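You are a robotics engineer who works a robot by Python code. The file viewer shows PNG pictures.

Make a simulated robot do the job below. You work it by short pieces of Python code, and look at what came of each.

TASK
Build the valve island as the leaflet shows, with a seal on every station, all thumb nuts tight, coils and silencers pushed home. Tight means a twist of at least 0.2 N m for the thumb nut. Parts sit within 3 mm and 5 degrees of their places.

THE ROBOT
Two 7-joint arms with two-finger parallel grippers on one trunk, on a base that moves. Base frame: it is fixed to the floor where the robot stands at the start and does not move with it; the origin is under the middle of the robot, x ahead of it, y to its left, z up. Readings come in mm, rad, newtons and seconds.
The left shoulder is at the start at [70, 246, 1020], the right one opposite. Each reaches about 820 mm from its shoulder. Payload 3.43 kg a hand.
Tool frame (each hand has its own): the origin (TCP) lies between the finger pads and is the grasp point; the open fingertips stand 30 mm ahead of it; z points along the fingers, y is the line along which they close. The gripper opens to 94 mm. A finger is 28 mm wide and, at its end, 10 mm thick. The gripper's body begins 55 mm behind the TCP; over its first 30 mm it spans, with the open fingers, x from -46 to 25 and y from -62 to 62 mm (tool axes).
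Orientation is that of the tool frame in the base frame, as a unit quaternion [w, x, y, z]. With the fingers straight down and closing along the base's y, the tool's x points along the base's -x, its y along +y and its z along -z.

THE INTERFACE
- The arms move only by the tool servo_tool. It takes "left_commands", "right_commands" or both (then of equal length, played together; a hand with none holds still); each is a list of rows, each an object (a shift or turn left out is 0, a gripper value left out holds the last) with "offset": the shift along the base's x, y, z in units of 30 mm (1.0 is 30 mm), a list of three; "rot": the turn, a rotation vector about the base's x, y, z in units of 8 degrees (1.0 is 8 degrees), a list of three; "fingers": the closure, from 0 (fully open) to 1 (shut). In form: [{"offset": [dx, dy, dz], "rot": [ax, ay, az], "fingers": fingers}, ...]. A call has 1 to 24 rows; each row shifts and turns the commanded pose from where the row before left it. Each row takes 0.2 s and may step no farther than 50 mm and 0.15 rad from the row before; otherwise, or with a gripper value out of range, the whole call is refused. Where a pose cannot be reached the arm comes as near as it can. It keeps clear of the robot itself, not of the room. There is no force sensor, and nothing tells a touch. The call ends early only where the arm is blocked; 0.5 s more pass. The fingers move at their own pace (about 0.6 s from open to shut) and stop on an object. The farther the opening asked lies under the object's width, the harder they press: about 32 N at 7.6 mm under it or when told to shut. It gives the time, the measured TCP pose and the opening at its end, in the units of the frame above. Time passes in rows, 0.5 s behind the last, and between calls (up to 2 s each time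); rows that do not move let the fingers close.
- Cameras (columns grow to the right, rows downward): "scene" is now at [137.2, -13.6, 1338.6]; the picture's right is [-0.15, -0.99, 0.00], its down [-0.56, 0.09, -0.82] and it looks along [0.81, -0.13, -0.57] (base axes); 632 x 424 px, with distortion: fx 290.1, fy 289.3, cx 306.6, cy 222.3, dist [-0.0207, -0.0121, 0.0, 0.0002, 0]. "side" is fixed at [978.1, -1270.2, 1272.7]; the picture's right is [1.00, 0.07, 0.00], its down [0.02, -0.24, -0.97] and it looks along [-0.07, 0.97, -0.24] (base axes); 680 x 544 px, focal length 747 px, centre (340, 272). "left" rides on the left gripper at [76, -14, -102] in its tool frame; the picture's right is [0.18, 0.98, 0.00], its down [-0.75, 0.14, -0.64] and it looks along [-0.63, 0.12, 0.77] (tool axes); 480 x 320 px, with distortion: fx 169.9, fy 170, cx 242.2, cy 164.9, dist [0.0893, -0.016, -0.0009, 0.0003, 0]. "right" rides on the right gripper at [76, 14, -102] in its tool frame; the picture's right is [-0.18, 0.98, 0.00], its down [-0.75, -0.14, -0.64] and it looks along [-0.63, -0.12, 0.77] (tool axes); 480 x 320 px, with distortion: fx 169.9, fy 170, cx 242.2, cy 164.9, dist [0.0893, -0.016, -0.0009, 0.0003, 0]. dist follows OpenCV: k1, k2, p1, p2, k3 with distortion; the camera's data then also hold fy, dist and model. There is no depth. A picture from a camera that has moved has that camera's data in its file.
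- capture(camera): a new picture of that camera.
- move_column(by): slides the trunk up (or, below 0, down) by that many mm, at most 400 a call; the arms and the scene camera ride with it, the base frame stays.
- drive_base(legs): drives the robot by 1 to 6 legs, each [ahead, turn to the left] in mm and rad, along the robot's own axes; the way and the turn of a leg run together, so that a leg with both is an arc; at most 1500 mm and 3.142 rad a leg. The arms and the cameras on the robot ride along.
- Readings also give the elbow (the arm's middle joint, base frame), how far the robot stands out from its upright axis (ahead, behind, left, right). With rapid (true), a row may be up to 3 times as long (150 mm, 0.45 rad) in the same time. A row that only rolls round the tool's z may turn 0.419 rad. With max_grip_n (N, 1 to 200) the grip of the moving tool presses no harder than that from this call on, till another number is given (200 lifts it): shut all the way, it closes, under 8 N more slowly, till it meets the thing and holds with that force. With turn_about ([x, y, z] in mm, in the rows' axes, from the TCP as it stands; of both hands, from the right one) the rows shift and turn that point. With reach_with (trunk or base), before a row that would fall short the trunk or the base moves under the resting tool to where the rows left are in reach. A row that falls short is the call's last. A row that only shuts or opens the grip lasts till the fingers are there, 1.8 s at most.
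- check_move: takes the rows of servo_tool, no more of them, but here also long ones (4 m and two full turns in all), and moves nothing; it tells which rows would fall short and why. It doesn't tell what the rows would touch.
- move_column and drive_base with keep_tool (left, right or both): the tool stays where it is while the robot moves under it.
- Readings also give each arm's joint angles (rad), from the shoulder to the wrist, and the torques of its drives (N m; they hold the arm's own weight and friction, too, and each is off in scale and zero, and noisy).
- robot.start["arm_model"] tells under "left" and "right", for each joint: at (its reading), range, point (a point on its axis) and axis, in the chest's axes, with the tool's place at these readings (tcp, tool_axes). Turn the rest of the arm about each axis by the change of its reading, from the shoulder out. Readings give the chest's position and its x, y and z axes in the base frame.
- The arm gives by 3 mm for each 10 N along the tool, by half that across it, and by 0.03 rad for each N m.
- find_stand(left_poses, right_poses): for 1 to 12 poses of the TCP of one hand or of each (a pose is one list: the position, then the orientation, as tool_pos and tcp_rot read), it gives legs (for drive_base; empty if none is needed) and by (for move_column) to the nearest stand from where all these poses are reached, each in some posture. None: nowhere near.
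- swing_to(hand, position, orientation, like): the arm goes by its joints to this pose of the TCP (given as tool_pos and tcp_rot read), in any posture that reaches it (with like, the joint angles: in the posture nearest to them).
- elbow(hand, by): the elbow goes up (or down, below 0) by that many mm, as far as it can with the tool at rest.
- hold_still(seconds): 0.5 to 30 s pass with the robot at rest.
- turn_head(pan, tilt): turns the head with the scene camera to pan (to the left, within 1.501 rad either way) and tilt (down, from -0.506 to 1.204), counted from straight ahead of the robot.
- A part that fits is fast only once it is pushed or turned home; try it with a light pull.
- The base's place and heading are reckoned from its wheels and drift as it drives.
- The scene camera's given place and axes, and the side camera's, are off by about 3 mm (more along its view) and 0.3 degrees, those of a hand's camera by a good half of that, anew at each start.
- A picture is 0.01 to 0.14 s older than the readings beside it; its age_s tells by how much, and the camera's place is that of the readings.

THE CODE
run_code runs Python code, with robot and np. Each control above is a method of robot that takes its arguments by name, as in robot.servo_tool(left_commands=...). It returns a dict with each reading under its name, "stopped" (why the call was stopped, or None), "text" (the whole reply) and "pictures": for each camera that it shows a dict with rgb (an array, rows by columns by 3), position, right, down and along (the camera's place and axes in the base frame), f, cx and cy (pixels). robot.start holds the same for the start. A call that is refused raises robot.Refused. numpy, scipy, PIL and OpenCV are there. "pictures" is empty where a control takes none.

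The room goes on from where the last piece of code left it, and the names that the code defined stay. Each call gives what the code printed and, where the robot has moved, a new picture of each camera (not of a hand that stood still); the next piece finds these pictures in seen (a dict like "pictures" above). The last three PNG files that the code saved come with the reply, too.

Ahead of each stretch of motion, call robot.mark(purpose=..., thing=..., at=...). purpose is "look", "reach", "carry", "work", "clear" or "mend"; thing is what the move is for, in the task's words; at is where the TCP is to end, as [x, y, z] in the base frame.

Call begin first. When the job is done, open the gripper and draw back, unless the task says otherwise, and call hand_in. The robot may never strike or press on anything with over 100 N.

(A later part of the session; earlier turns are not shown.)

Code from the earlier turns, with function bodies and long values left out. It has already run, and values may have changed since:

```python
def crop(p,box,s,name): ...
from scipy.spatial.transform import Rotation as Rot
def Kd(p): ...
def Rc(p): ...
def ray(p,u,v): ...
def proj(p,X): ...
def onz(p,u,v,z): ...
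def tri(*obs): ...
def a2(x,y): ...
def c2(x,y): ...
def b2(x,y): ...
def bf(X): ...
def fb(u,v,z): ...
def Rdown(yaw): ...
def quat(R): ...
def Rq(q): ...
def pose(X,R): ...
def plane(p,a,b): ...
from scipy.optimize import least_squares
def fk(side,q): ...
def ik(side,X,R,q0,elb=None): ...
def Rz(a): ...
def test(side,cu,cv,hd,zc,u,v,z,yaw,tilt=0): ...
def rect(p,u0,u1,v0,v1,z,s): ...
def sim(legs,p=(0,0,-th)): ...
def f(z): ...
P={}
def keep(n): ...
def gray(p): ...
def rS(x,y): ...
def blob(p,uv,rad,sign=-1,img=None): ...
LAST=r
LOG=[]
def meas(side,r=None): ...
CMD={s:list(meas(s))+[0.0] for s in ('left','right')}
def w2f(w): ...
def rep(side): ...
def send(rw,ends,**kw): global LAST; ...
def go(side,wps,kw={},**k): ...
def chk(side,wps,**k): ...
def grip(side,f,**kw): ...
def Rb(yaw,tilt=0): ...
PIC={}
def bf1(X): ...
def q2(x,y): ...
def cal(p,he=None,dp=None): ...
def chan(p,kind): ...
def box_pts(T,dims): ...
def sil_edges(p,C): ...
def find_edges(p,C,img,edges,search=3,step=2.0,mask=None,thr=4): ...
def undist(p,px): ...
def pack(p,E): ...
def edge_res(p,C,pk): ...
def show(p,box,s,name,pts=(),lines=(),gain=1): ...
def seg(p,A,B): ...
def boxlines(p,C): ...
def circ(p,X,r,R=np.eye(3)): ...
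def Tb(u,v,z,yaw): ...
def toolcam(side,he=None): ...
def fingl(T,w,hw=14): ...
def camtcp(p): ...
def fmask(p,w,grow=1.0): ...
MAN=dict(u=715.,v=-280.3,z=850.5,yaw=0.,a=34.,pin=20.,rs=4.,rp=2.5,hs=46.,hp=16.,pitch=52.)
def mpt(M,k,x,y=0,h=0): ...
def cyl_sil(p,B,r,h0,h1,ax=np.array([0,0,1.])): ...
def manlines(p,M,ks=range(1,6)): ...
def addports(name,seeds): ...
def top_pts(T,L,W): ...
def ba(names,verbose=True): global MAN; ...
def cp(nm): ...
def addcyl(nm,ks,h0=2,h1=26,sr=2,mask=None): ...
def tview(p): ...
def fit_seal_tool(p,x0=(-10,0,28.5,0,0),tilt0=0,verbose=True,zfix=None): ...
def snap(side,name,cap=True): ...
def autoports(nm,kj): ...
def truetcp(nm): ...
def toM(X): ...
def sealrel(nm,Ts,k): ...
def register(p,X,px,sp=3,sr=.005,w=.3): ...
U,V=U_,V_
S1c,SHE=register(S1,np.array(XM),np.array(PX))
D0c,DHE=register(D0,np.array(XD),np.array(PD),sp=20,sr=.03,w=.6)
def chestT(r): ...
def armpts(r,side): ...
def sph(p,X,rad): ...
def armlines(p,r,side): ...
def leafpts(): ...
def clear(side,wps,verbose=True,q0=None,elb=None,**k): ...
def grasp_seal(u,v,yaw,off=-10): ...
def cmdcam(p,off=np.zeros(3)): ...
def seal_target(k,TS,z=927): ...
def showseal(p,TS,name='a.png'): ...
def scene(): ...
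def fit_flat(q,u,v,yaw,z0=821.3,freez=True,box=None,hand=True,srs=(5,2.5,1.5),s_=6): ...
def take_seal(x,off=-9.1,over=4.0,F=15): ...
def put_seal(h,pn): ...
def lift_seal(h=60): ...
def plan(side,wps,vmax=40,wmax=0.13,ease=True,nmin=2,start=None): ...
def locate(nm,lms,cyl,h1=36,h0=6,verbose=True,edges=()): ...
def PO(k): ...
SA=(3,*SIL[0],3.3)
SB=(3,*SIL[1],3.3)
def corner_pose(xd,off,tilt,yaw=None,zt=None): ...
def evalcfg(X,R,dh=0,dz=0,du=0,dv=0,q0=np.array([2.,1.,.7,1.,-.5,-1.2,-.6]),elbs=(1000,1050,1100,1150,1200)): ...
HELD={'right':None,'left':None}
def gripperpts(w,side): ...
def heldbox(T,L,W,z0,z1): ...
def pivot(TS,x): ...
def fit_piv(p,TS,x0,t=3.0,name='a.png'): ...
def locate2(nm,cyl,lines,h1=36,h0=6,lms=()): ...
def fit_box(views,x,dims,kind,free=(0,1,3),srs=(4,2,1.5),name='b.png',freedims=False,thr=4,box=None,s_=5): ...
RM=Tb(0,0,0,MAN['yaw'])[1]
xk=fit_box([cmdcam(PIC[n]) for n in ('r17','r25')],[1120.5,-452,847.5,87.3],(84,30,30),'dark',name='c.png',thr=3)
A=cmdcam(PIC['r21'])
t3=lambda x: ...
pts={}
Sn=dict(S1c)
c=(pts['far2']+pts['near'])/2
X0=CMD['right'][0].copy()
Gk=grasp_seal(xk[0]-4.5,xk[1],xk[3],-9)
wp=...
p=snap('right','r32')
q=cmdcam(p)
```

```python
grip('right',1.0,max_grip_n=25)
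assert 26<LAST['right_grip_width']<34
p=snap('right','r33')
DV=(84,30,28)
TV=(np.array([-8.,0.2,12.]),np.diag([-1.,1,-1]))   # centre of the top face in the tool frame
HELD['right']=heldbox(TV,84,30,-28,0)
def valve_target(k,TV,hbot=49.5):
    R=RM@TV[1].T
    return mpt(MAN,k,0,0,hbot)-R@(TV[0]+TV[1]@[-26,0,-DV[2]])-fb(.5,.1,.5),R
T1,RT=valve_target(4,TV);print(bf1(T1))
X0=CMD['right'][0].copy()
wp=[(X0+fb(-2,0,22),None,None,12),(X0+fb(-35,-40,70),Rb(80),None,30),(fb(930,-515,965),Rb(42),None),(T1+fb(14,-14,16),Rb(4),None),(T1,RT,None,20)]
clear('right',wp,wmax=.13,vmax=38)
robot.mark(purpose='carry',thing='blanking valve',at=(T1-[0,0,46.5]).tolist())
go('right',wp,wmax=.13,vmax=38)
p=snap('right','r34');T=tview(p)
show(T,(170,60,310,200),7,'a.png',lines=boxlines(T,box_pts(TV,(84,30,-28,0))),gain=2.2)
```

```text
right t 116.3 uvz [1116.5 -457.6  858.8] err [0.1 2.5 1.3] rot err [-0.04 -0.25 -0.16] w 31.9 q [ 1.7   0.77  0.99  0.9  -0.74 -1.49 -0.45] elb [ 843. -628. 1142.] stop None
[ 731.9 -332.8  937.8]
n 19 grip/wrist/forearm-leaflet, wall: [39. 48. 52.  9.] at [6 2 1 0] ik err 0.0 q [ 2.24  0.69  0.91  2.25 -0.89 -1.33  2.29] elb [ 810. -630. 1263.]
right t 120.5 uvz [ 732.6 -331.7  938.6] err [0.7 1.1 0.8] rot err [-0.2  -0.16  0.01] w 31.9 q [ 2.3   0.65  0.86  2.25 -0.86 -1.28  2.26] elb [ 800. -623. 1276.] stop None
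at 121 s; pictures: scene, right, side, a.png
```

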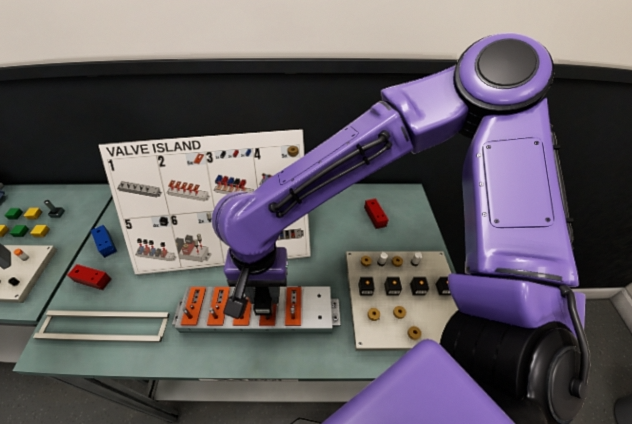

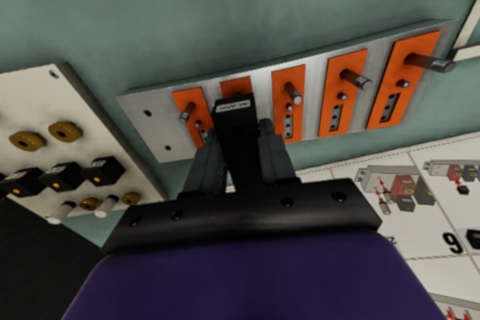

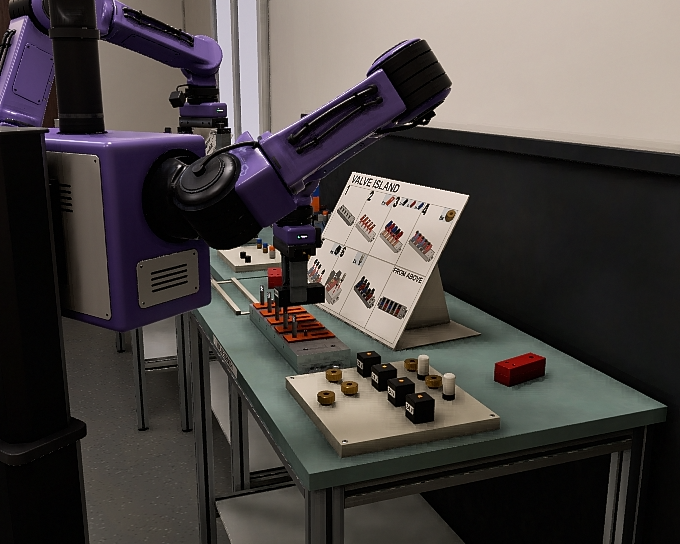

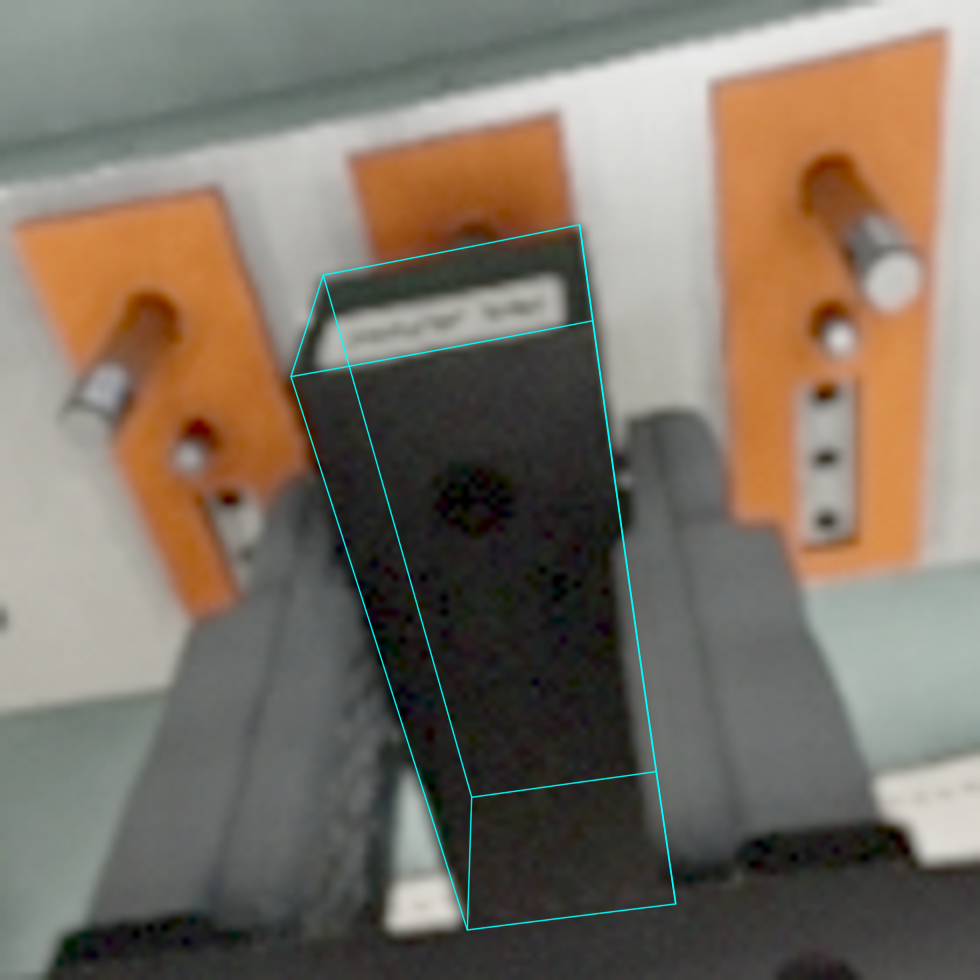

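```python
def snap(side,name,n=1):
    ps=[robot.capture(camera=side)['pictures'][side] for i in range(n)]
    p=dict(ps[0]);p['rgb']=np.mean([a['rgb'] for a in ps],0) if n>1 else p['rgb']
    p['tcp']=meas(side);p['cmd']=[np.array(CMD[side][0]),np.array(CMD[side][1])];p['side']=side;p['w']=LAST[side+'_grip_width'];PIC[name]=p;return p
p=snap('right','r34',8);T=tview(p)
T['lum']=np.log(gray(p)+8)*60
hole=blob(T,(237.3,130.5),7.5,img=T['lum']);print(hole)
m=fmask(p,p['w'],0)
def TVx(x): return np.array([x[0],x[1],x[2]]),np.diag([-1.,1,-1])@Rot.from_euler('zy',np.radians(x[4:6])).as_matrix()
x=np.array([-8.3,.2,13,40.2,0,0])
for sr in (2.5,1.5):
    C=box_pts(TVx(x),(84,32,x[2]-x[3],0));E=find_edges(T,C,-gray(p),sil_edges(T,C),sr,mask=m,step=1.2,thr=6);pk=pack(T,E)
    def f(x):
        X,R=TVx(x);return np.r_[edge_res(T,box_pts((X,R),(84,32,x[2]-x[3],0)),pk),4*(proj(T,X+R@[-26,0,0])[0]-hole[0]),(x[3]-40.2)*1.5,x[5]*3,x[4]*1]
    s=least_squares(f,x,loss='soft_l1',f_scale=.4);x=s.x
print(x,np.std(s.fun),s.fun[-5:]);TV=TVx(x);DV=(84,32,x[3]-x[2])
C=box_pts(TV,(84,32,-DV[2],0))
show(T,(195,80,285,170),11,'a.png',[e[2] for e in E]+[hole[0]],boxlines(T,C)+[circ(T,TV[0]+TV[1]@[-26,0,0],4.5)],2.2)
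FE=((-20.1,125,0),(-20.1,-175,0),(30,0,0),'orange')
pp=locate2('r34',(1,2,3,5),[FE],lms=[SA,SB])
def valverel(nm,TV,k):
    X,R=truetcp(nm);Xs,Rs=TV
    h=toM(X+R@(Xs+Rs@[-26,0,-DV[2]]))-toM(mpt(MAN,k,0));pn=toM(X+R@(Xs+Rs@[-6,0,-DV[2]]))-toM(mpt(MAN,k,20))
    d=RM.T@R@Rs;print('hole',h,'pin',pn,'yaw',np.degrees(np.arctan2(d[1,0],d[0,0])).round(2),'tilt',np.degrees(d[2,:2]).round(2));return h,pn
h,pn=valverel('r34',TV,4)
q=cp('r34');show(q,(100,0,460,220),4,'b.png',pp,lines=manlines(q,MAN),gain=1.4)
```

```text
(array([236.9  , 132.081]), np.float64(-100.75576832287756), np.float64(3.608755194222582))
[-9.362  0.259 12.097 43.095  0.564  0.038] 0.5638486729227308 [ 1.347 -0.344  4.342  0.114  0.564]
r34 dp [-1.471  0.186  0.911] [ 0.012 -0.012 -0.015] rms 0.44 true-cmd [ 0.9  1.1 -0.3]
hole [ 1.813  0.601 45.648] pin [ 1.812  0.774 45.654] yaw 0.5 tilt [ 0.02 -0.27]
at 121 s; pictures: a.png, b.png
```

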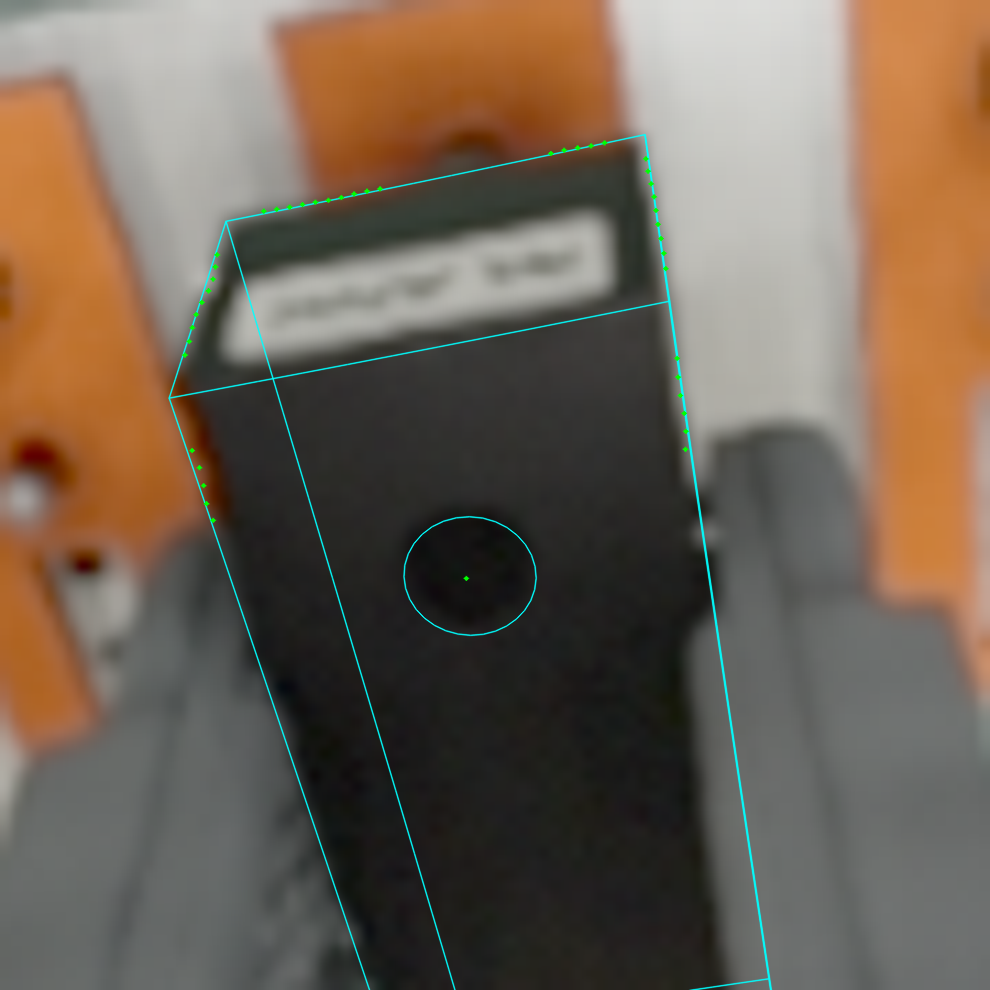

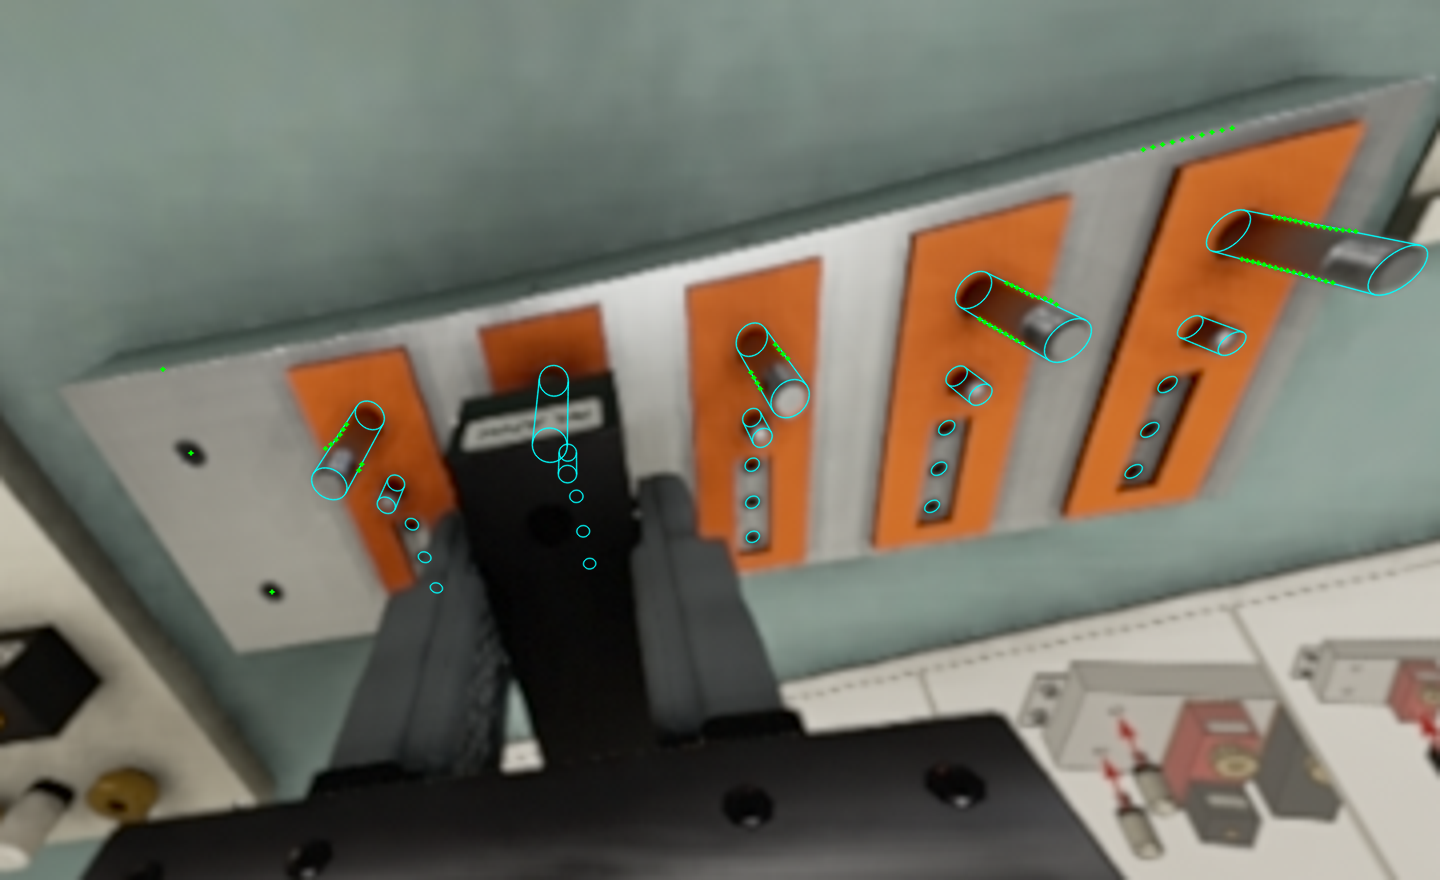

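```python
x=np.array([-8.5,.2,14,40.2,0,0,31.6])
for sr in (2,1.5):
    C=box_pts(TVx(x),(84,x[6],x[2]-x[3],0));E=find_edges(T,C,-gray(p),sil_edges(T,C),sr,mask=m,step=1.2,thr=5);pk=pack(T,E)
    def f(x):
        X,R=TVx(x);return np.r_[edge_res(T,box_pts((X,R),(84,x[6],x[2]-x[3],0)),pk),4*(proj(T,X+R@[-26,0,0])[0]-hole[0]),(x[3]-40.2)*30,x[5]*30,x[4]*5]
    s=least_squares(f,x,loss='soft_l1',f_scale=.4);x=s.x
print(x,np.std(s.fun),s.fun[-5:]);TV=TVx(x);DV=(84,32,x[3]-x[2])
C=box_pts(TV,(84,x[6],-DV[2],0))
show(T,(195,80,285,170),11,'a.png',[e[2] for e in E]+[hole[0]],boxlines(T,C)+[circ(T,TV[0]+TV[1]@[-26,0,0],4.5)],2.2)
h,pn=valverel('r34',TV,4)
Dn=dict(D0c);Dn['rgb']=robot.capture(camera='side')['pictures']['side']['rgb'];X,R=truetcp('r34');Tw=(X+R@TV[0],R@TV[1])
show(Dn,(260,275,340,345),14,'c.png',lines=manlines(Dn,MAN,(4,5))+boxlines(Dn,box_pts(Tw,(84,32,-DV[2],0)))+boxlines(Dn,box_pts((mpt(MAN,5,26),RM),(84,32,0,3))),gain=1.8)
show(Dn,(485,340,555,395),16,'b.png',lines=boxlines(Dn,box_pts(Tb(1020.5,-601,844.3,195),(84,32,-26,0))),gain=1.3)
```

```text
[-8.363  0.372 10.142 40.2    0.154  0.001 30.937] 0.2589614641842587 [ 1.621 -0.139 -0.001  0.017  0.769]
hole [ 0.831  0.915 48.523] pin [ 0.831  0.945 48.543] yaw 0.09 tilt [ 0.06 -0.27]
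at 121 s; pictures: a.png, c.png, b.png
```

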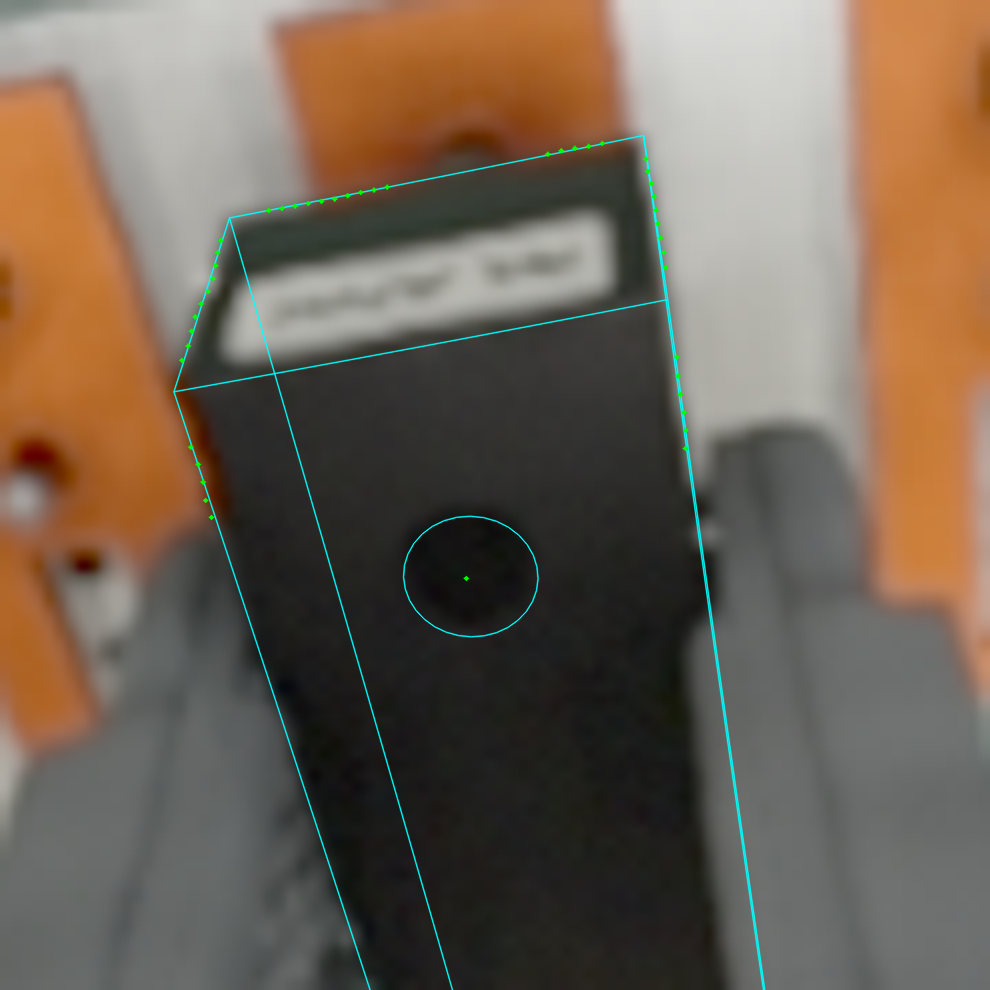

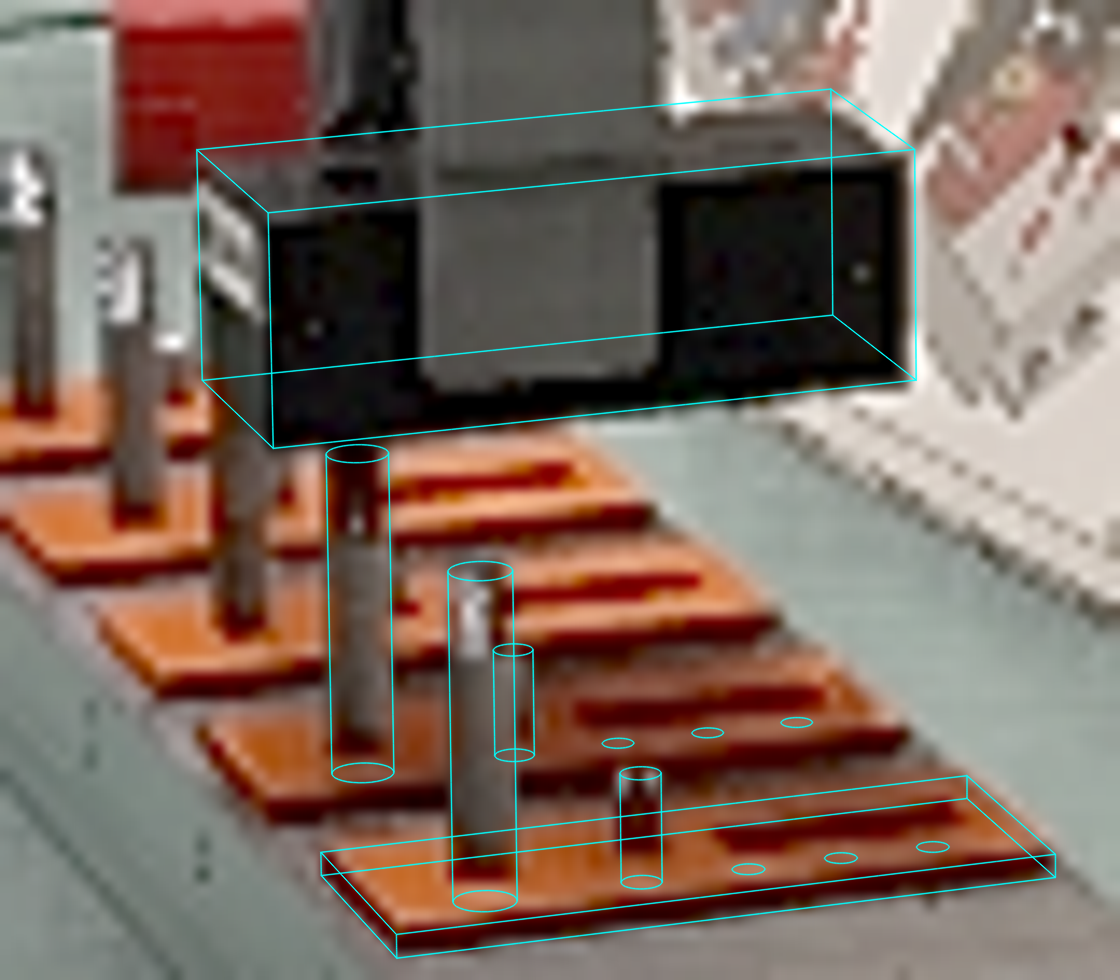

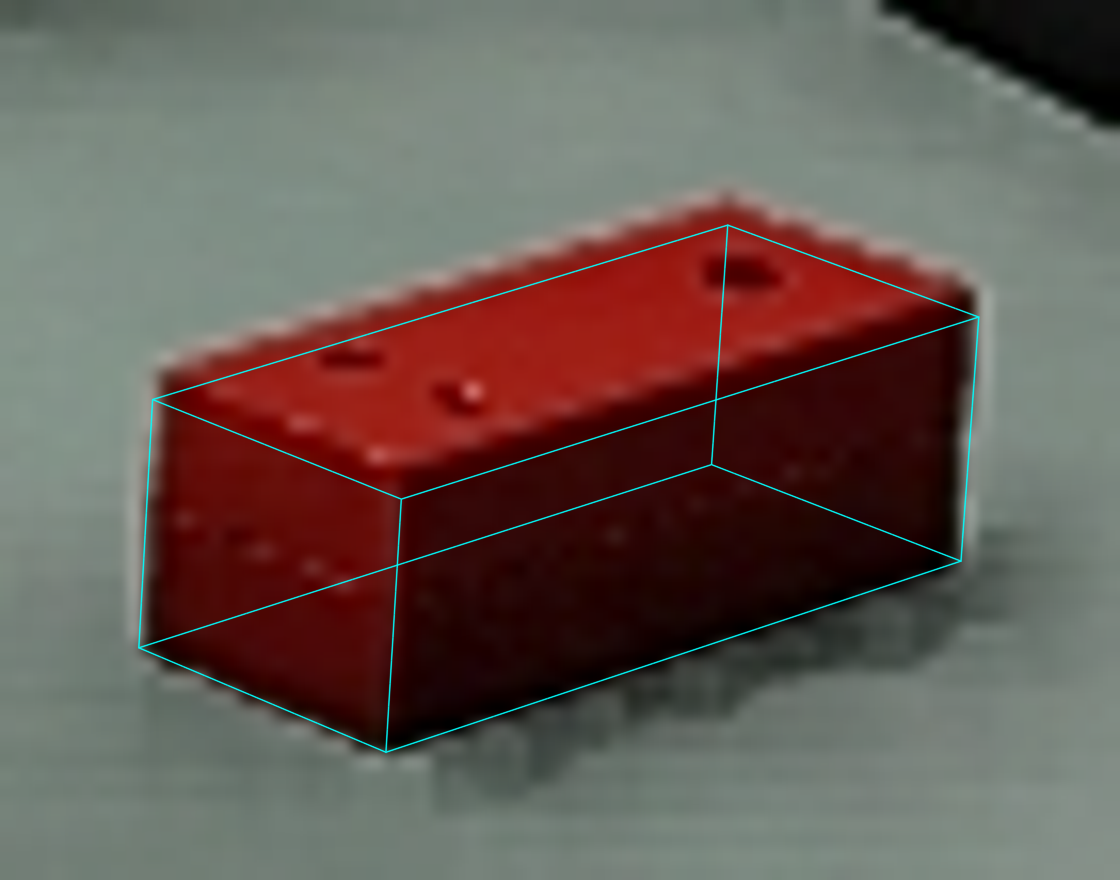

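```python
def lower(side,steps,d=np.zeros(3),dyaw=0,post=(),f=1.0):
    X0=CMD[side][0].copy()
    rows=[dict(offset=((d if i==0 else 0*d)/30-[0,0,s_/30]).tolist(),rot=[0,0,dyaw/8 if i==0 else 0],fingers=f) for i,s_ in enumerate(steps)]+list(post)
    fe=[r_['fingers'] for r_ in rows if 'fingers' in r_][-1]
    send({side:rows},{side:[X0+d-[0,0,sum(steps)],Rz(np.radians(dyaw))@CMD[side][1],fe]})
DV=(84,32,29.5);TV=(np.array([-8.4,.22,10.7]),np.diag([-1.,1,-1]))
lower('right',[2,3,3,3,2],fb(-.85,-.75,0))
p=snap('right','r35',4);locate2('r35',(1,2,3,5),[FE],lms=[SA]);h,pn=valverel('r35',TV,4);T=tview(p)
show(T,(195,80,285,170),11,'a.png',[],boxlines(T,box_pts(TV,(84,31,-DV[2],0)))+[circ(T,TV[0]+TV[1]@[-26,0,0],4.5)],2.2);print(LAST['right_joint torques'],LOG[-2]['right_joint torques'])
```

```text
right t 121.9 uvz [ 730.  -332.   926.7] err [-1.   1.6  1.9] rot err [-0.2  -0.16  0.12] w 31.9 q [ 2.27  0.65  0.86  2.25 -0.9  -1.27  2.27] elb [ 806. -621. 1270.] stop None
r35 dp [-0.186 -0.308  1.32 ] [ 0.029 -0.038  0.054] rms 0.43 true-cmd [0.6 0.6 1. ]
hole [-0.214 -0.393 36.781] pin [-0.214 -0.408 36.832] yaw -0.04 tilt [ 0.15 -0.27]
[10.76, -0.94, 6.61, -2.35, -0.07, 0.02, 0.0] [11.08, -0.9, 7.3, -2.97, -0.11, 0.02, 0.0]
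at 122 s; pictures: scene, right, side, a.png
```

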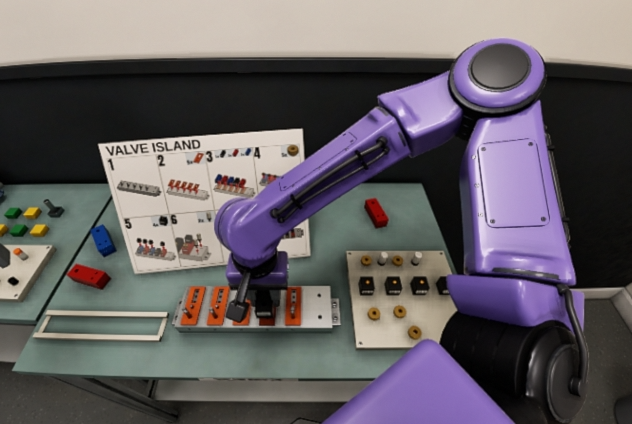

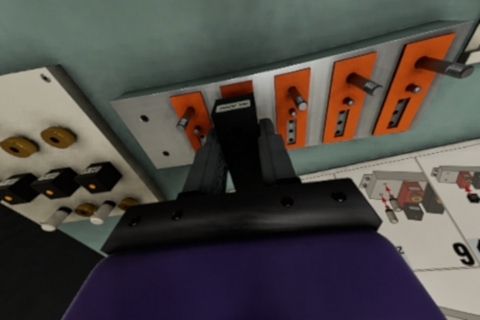

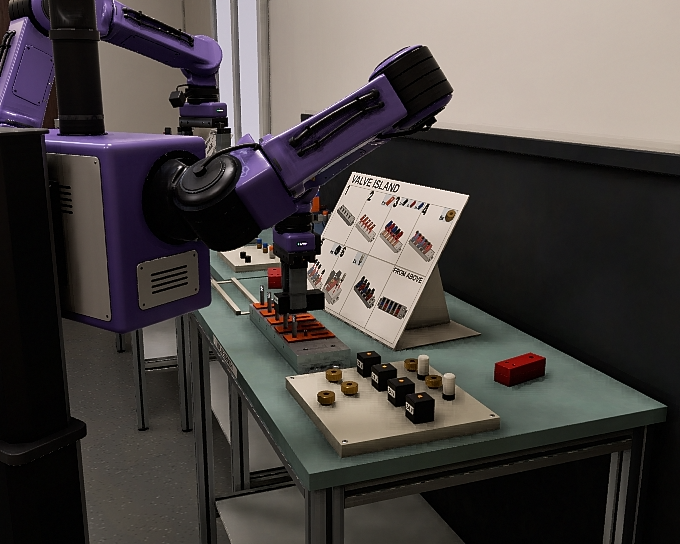

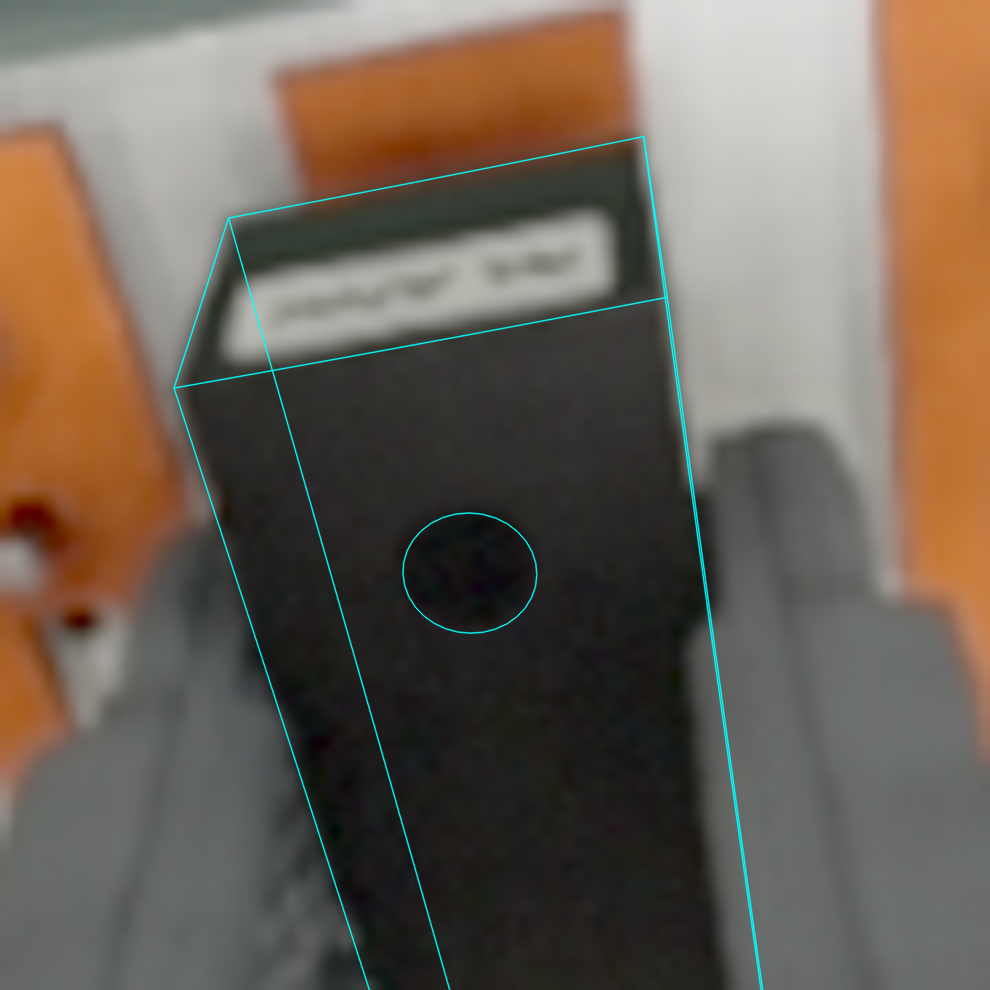

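```python
Z0=dict(offset=[0,0,0])
lower('right',[4,7,7,5,4,4,3,1.5],fb(.2,.3,0),post=[Z0,dict(fingers=w2f(40))]);HELD['right']=None
p=snap('right','r36',4);pp=locate2('r36',(2,3,5),[FE],lms=[SA]);h,pn=valverel('r36',TV,4);q=cp('r36')
def VB(k): return box_pts((mpt(MAN,k,26,0,3),RM),(84,31,0,DV[2]))
show(q,(170,60,330,200),7,'a.png',pp,boxlines(q,VB(4))+manlines(q,MAN,(4,)),2)
```

```text
right t 124.4 uvz [ 731.3 -332.2  891.2] err [0.1 1.1 1.9] rot err [-0.11 -0.02  0.12] w 39.8 q [ 2.2   0.61  0.81  2.24 -1.03 -1.17  2.28] elb [ 811. -604. 1258.] stop None
r36 dp [-0.166  0.581  2.809] [ 0.004 -0.027  0.037] rms 0.46 true-cmd [0.7 0.9 0.4]
hole [-0.099  0.306  0.686] pin [-0.099  0.31   0.674] yaw 0.01 tilt [-0.03 -0.13]
at 124 s; pictures: scene, right, side, a.png
```

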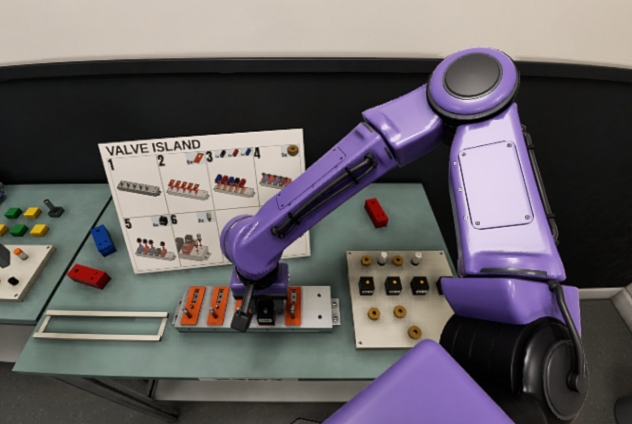

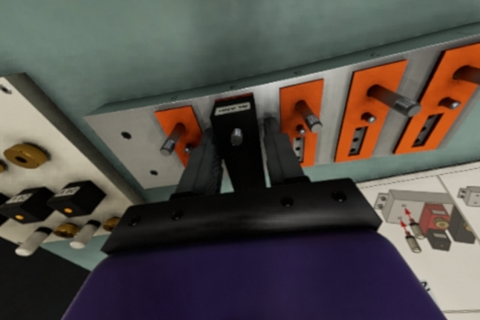

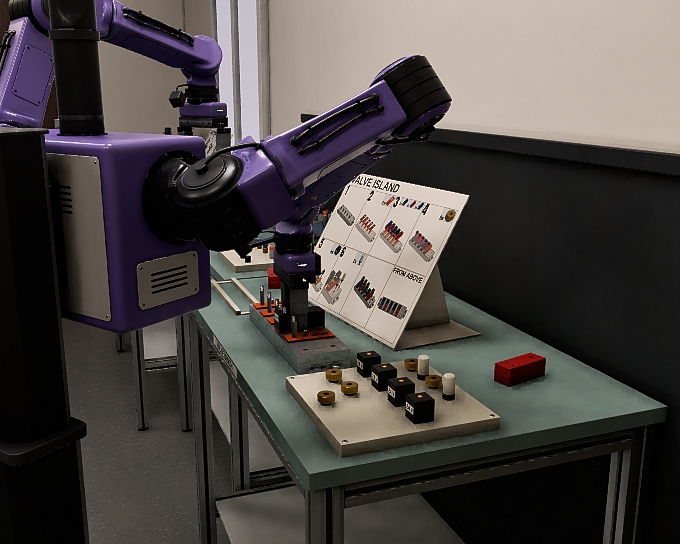

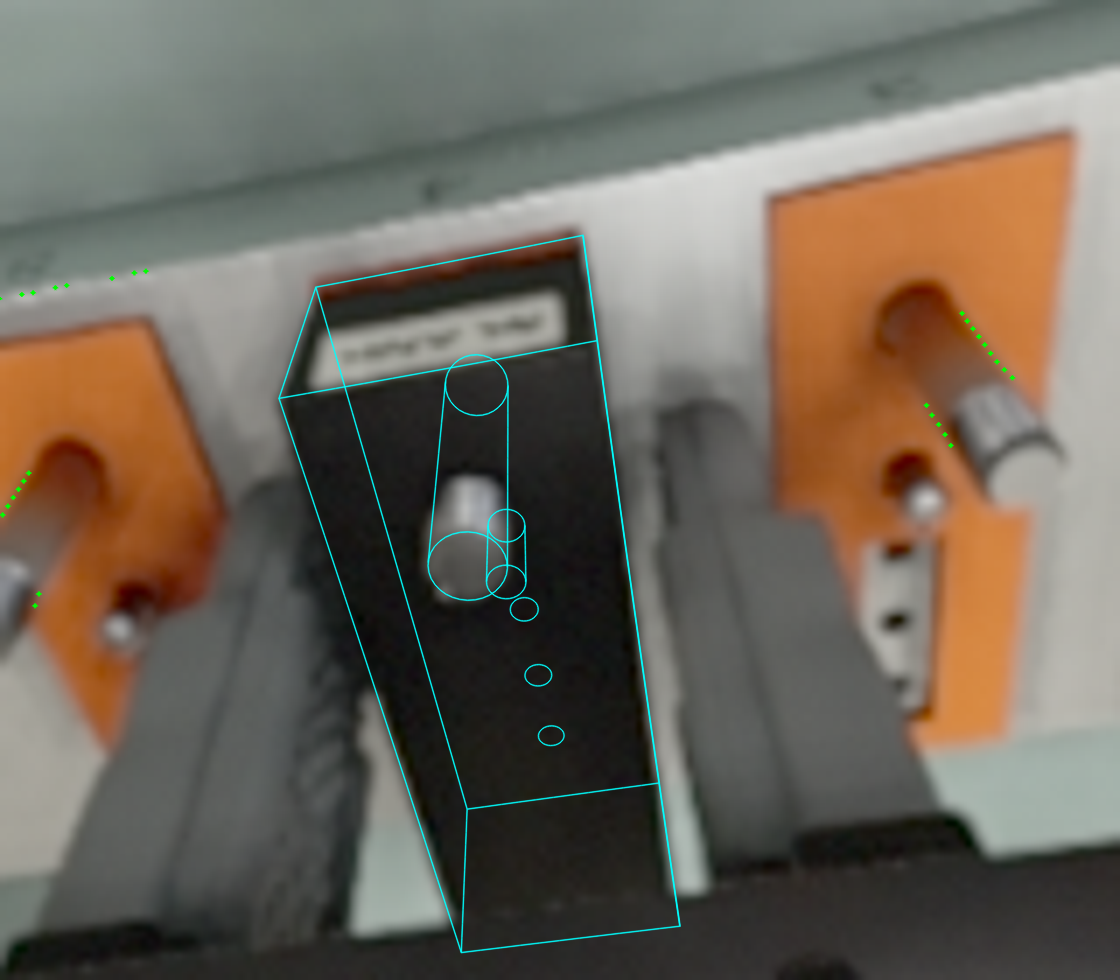

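```python
X0=CMD['right'][0].copy();xr=np.array([1020.5,-601,847.5,195.])
Gr=grasp_seal(xr[0],xr[1],xr[3],-6)
wp=[(X0+[0,0,42],None,None),(fb(880,-500,945),Rb(8),w2f(48)),(Gr+fb(-12,-3,915),Rb(15),None),(Gr+[0,0,890],None,None,22),(Gr+[0,0,857.5],None,None,16)]
clear('right',wp,vmax=42)
robot.mark(purpose='reach',thing='red valve',at=(Gr+[0,0,857.5]).tolist())
go('right',wp,vmax=42)
p=snap('right','r37');q=cmdcam(p)
xr2=fit_box([q],[xr[0],xr[1],847,195],(84,31,29.5),'red',free=(0,1,2,3),srs=(3,2,1.5),thr=3)
```

```text
n 18 grip/wrist/forearm-leaflet, wall: [ 62. 127. 135.  92.] at [ 7  8  8 14] ik err 0.0 q [ 2.27  1.35  0.55  1.59 -1.01 -1.46  0.9 ] elb [ 773. -791. 1156.]
right t 128.3 uvz [1026.9 -598.5  859. ] err [0.6 1.  1.5] rot err [ 0.15 -0.07  0.04] w 47.9 q [ 2.3   1.34  0.5   1.59 -1.   -1.44  0.89] elb [ 775. -789. 1162.] stop None
box [1020.365 -603.286  846.182  194.911] 0.45 106
at 128 s; pictures: scene, right, side, b.png
```

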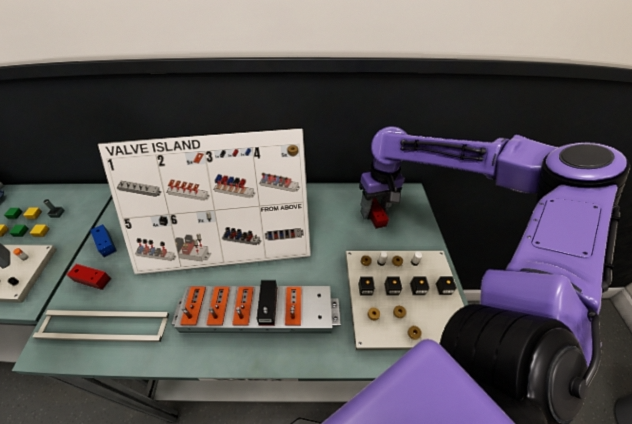

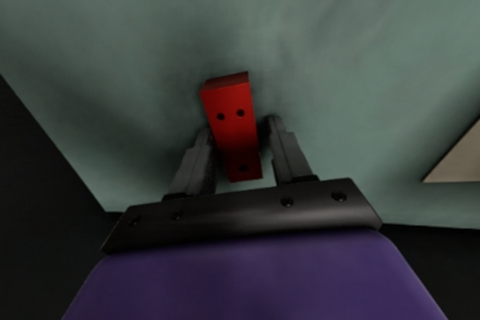

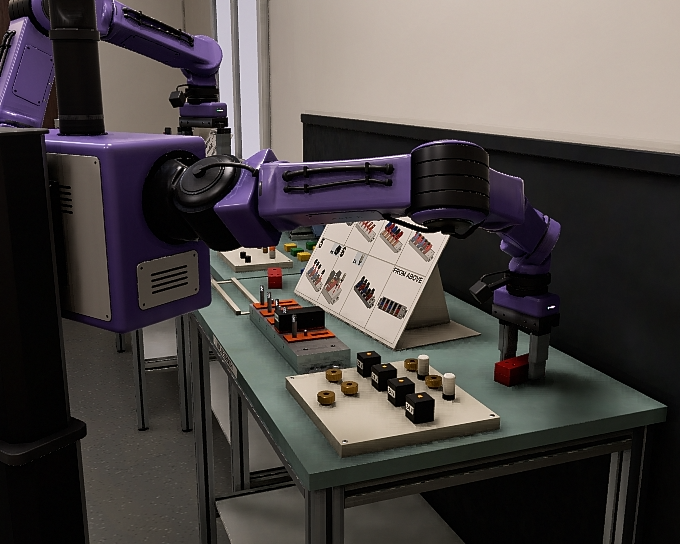

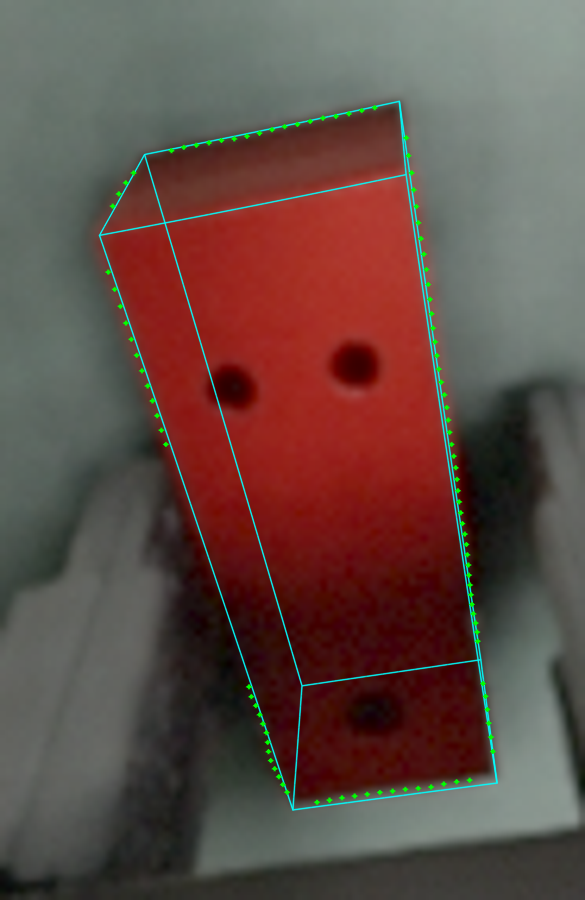

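```python
grip('right',1.0,max_grip_n=25)
assert 28<LAST['right_grip_width']<34
DV=(84,32,30)
def fit_valve(p,x0,rev,kind,zb=None,name='a.png',hx=24.,hy=7.,freeh=False):
    T=tview(p);m=fmask(p,p['w'],0);base=np.diag([-1.,1,-1])@Rz(np.pi*rev);img=chan(p,kind)
    def TT(x): return np.array(x[:3]),base@Rot.from_euler('zy',np.radians(x[3:5])).as_matrix()
    x=np.r_[x0,0,0,hx,hy]
    for sr in (3,2,1.5):
        X,R=TT(x);C=box_pts((X,R),(84,32,-30,0));E=find_edges(T,C,img,sil_edges(T,C),sr,mask=m,step=1.5,thr=3);pk=pack(T,E)
        HP=lambda x:np.array([[-26,0,0],[x[5],x[6],0],[x[5],-x[6],0]])
        hs=[]
        for c,rr in zip(HP(x),(4.5,2.6,2.6)):
            cc=circ(T,X+R@c,rr,R);hs.append(blob(T,proj(T,X+R@c)[0],np.ptp(cc,axis=0).max()/2+2,img=np.log(np.clip(p['rgb'][...,0 if kind=='red' else 2].astype(float),0,255)+10)*60)[0])
        def f(x):
            X,R=TT(x)
            return np.r_[edge_res(T,box_pts((X,R),(84,32,-30,0)),pk),4*(proj(T,HP(x)@R.T+X)-np.array(hs)).ravel(),x[4]*5,x[3]*2,(x[5:7]-[hx,hy])*(.01 if freeh else 30),(x[2]+30-zb)*2 if zb else 0]
        s=least_squares(f,x,loss='soft_l1',f_scale=.5);x=s.x
    print('valve in tool',x,'rms',np.std(s.fun).round(2),'holes',s.fun[-11:-5]/4);X,R=TT(x);C=box_pts((X,R),(84,32,-30,0))
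    show(T,(180,55,300,205),6.5,name,[e[2] for e in E]+hs,boxlines(T,C)+[circ(T,X+R@c,rr,R) for c,rr in zip(HP(x),(4.5,2.6,2.6))],1.7)
    return X,R
p=snap('right','r38',4);TV=fit_valve(p,[6,.2,10.8],1,'red',freeh=True)
```

```text
right t 129.3 uvz [1026.4 -598.5  858.7] err [0.1 1.  1.2] rot err [ 0.04 -0.11  0.04] w 31.8 q [ 2.3   1.34  0.5   1.6  -1.   -1.44  0.89] elb [ 775. -789. 1162.] stop None
valve in tool [ 5.663  0.112 12.524  0.299 -0.043 24.294  7.162] rms 0.21 holes [-0.084  0.114 -0.032  0.017 -0.035 -0.001]
at 129 s; pictures: scene, right, side, a.png
```

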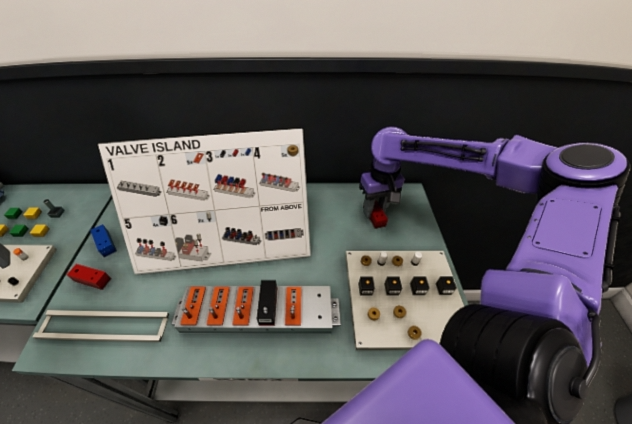

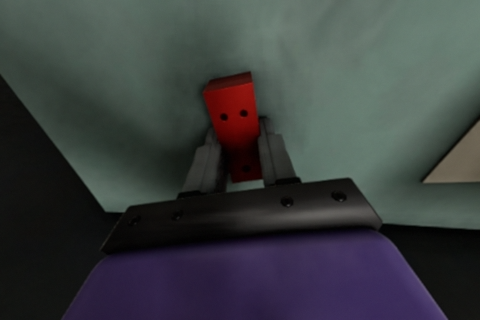

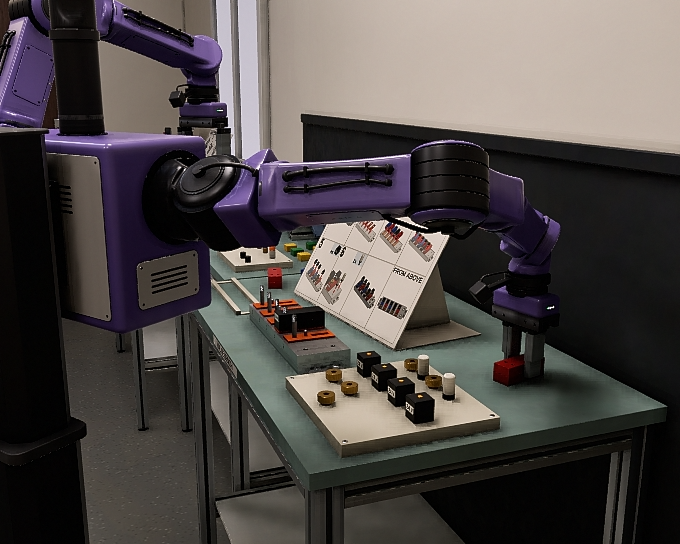

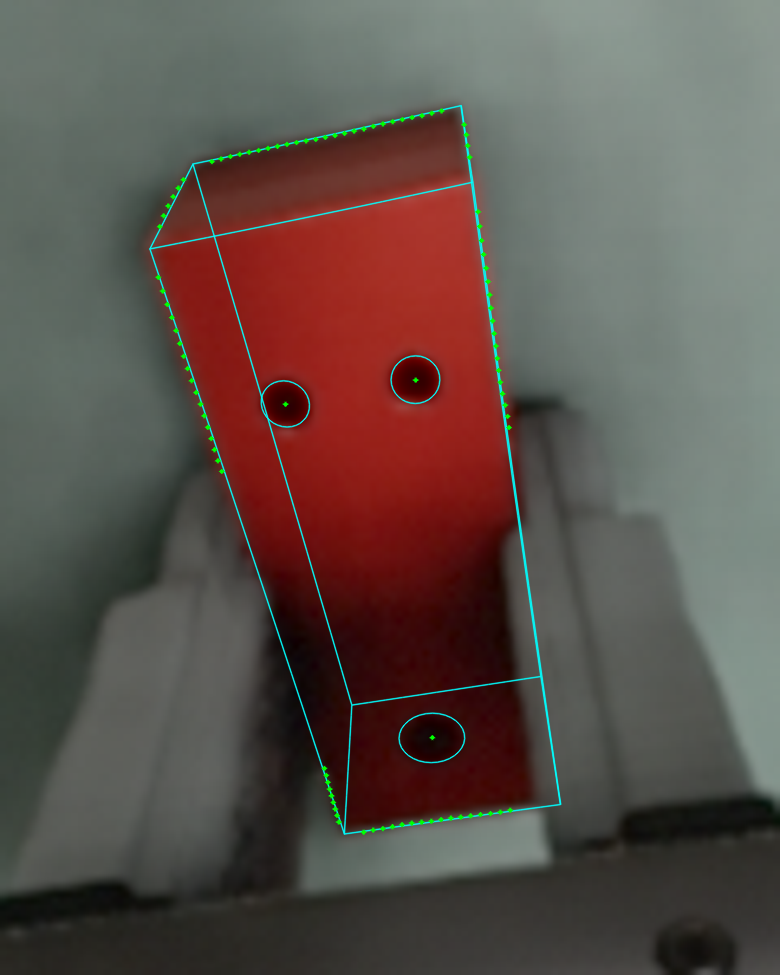

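```python
TV=fit_valve(p,[6,.2,11.3],1,'red',zb=41.2)
HELD['right']=heldbox(TV,84,32,-30,0)
T1,RT=valve_target(5,TV);print(bf1(T1))
X0=CMD['right'][0].copy()
wp=[(X0+fb(0,0,30),None,None,20),(X0+fb(-25,8,85),Rb(32),None),(fb(880,-520,965),Rb(95),None),(T1+fb(16,-14,14),Rb(165),None),(T1,RT,None,20)]
clear('right',wp,wmax=.147,vmax=38)
robot.mark(purpose='carry',thing='red valve',at=(T1-[0,0,46.5]).tolist())
go('right',wp,wmax=.147,vmax=38)
p=snap('right','r39',4);TV2=fit_valve(p,TV[0],1,'red',zb=41.2)
BE=((71.9,125,0),(71.9,-175,0),(30,0,0),'orange')
pp=locate2('r39',(2,3),[BE],lms=[SA,SB]);h,pn=valverel('r39',TV,5);h,pn=valverel('r39',TV2,5)
q=cp('r39');show(q,(0,0,360,220),4,'b.png',pp,lines=manlines(q,MAN)+boxlines(q,VB(4)),gain=1.4)
```

```text
valve in tool [ 5.844  0.133 12.396  0.322  0.065 24.006  7.006] rms 0.36 holes [-0.081  0.089  0.231  0.173 -0.212  0.232]
[ 734.1 -384.4  940.2]
n 23 grip/wrist/forearm-leaflet, wall: [ 77. 141. 149.  92.] at [11  7  7  0] ik err 0.0 q [ 2.22  0.96  0.95  2.4  -0.93 -1.51 -0.8 ] elb [ 810. -698. 1224.]
right t 134.4 uvz [ 733.6 -383.1  942.3] err [-0.5  1.3  2.1] rot err [ 0.09  0.08 -0.01] w 31.8 q [ 2.22  0.95  0.94  2.4  -0.94 -1.49 -0.8 ] elb [ 811. -697. 1225.] stop None
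valve in tool [ 5.917  0.131 11.937  0.235 -0.181 23.998  7.004] rms 0.33 holes [-0.093  0.137  0.055  0.001 -0.185 -0.12 ]
r39 dp [ 0.263  0.955 -0.154] [-0.016 -0.038  0.075] rms 0.56 true-cmd [-1.1  0.7  2.4]
hole [-1.667  0.749 51.458] pin [-1.667  0.72  51.436] yaw -0.08 tilt [-0.06  0.13]
hole [-1.466  0.788 51.805] pin [-1.466  0.728 51.87 ] yaw -0.17 tilt [0.18 0.13]
at 134 s; pictures: scene, right, side, a.png, b.png
```

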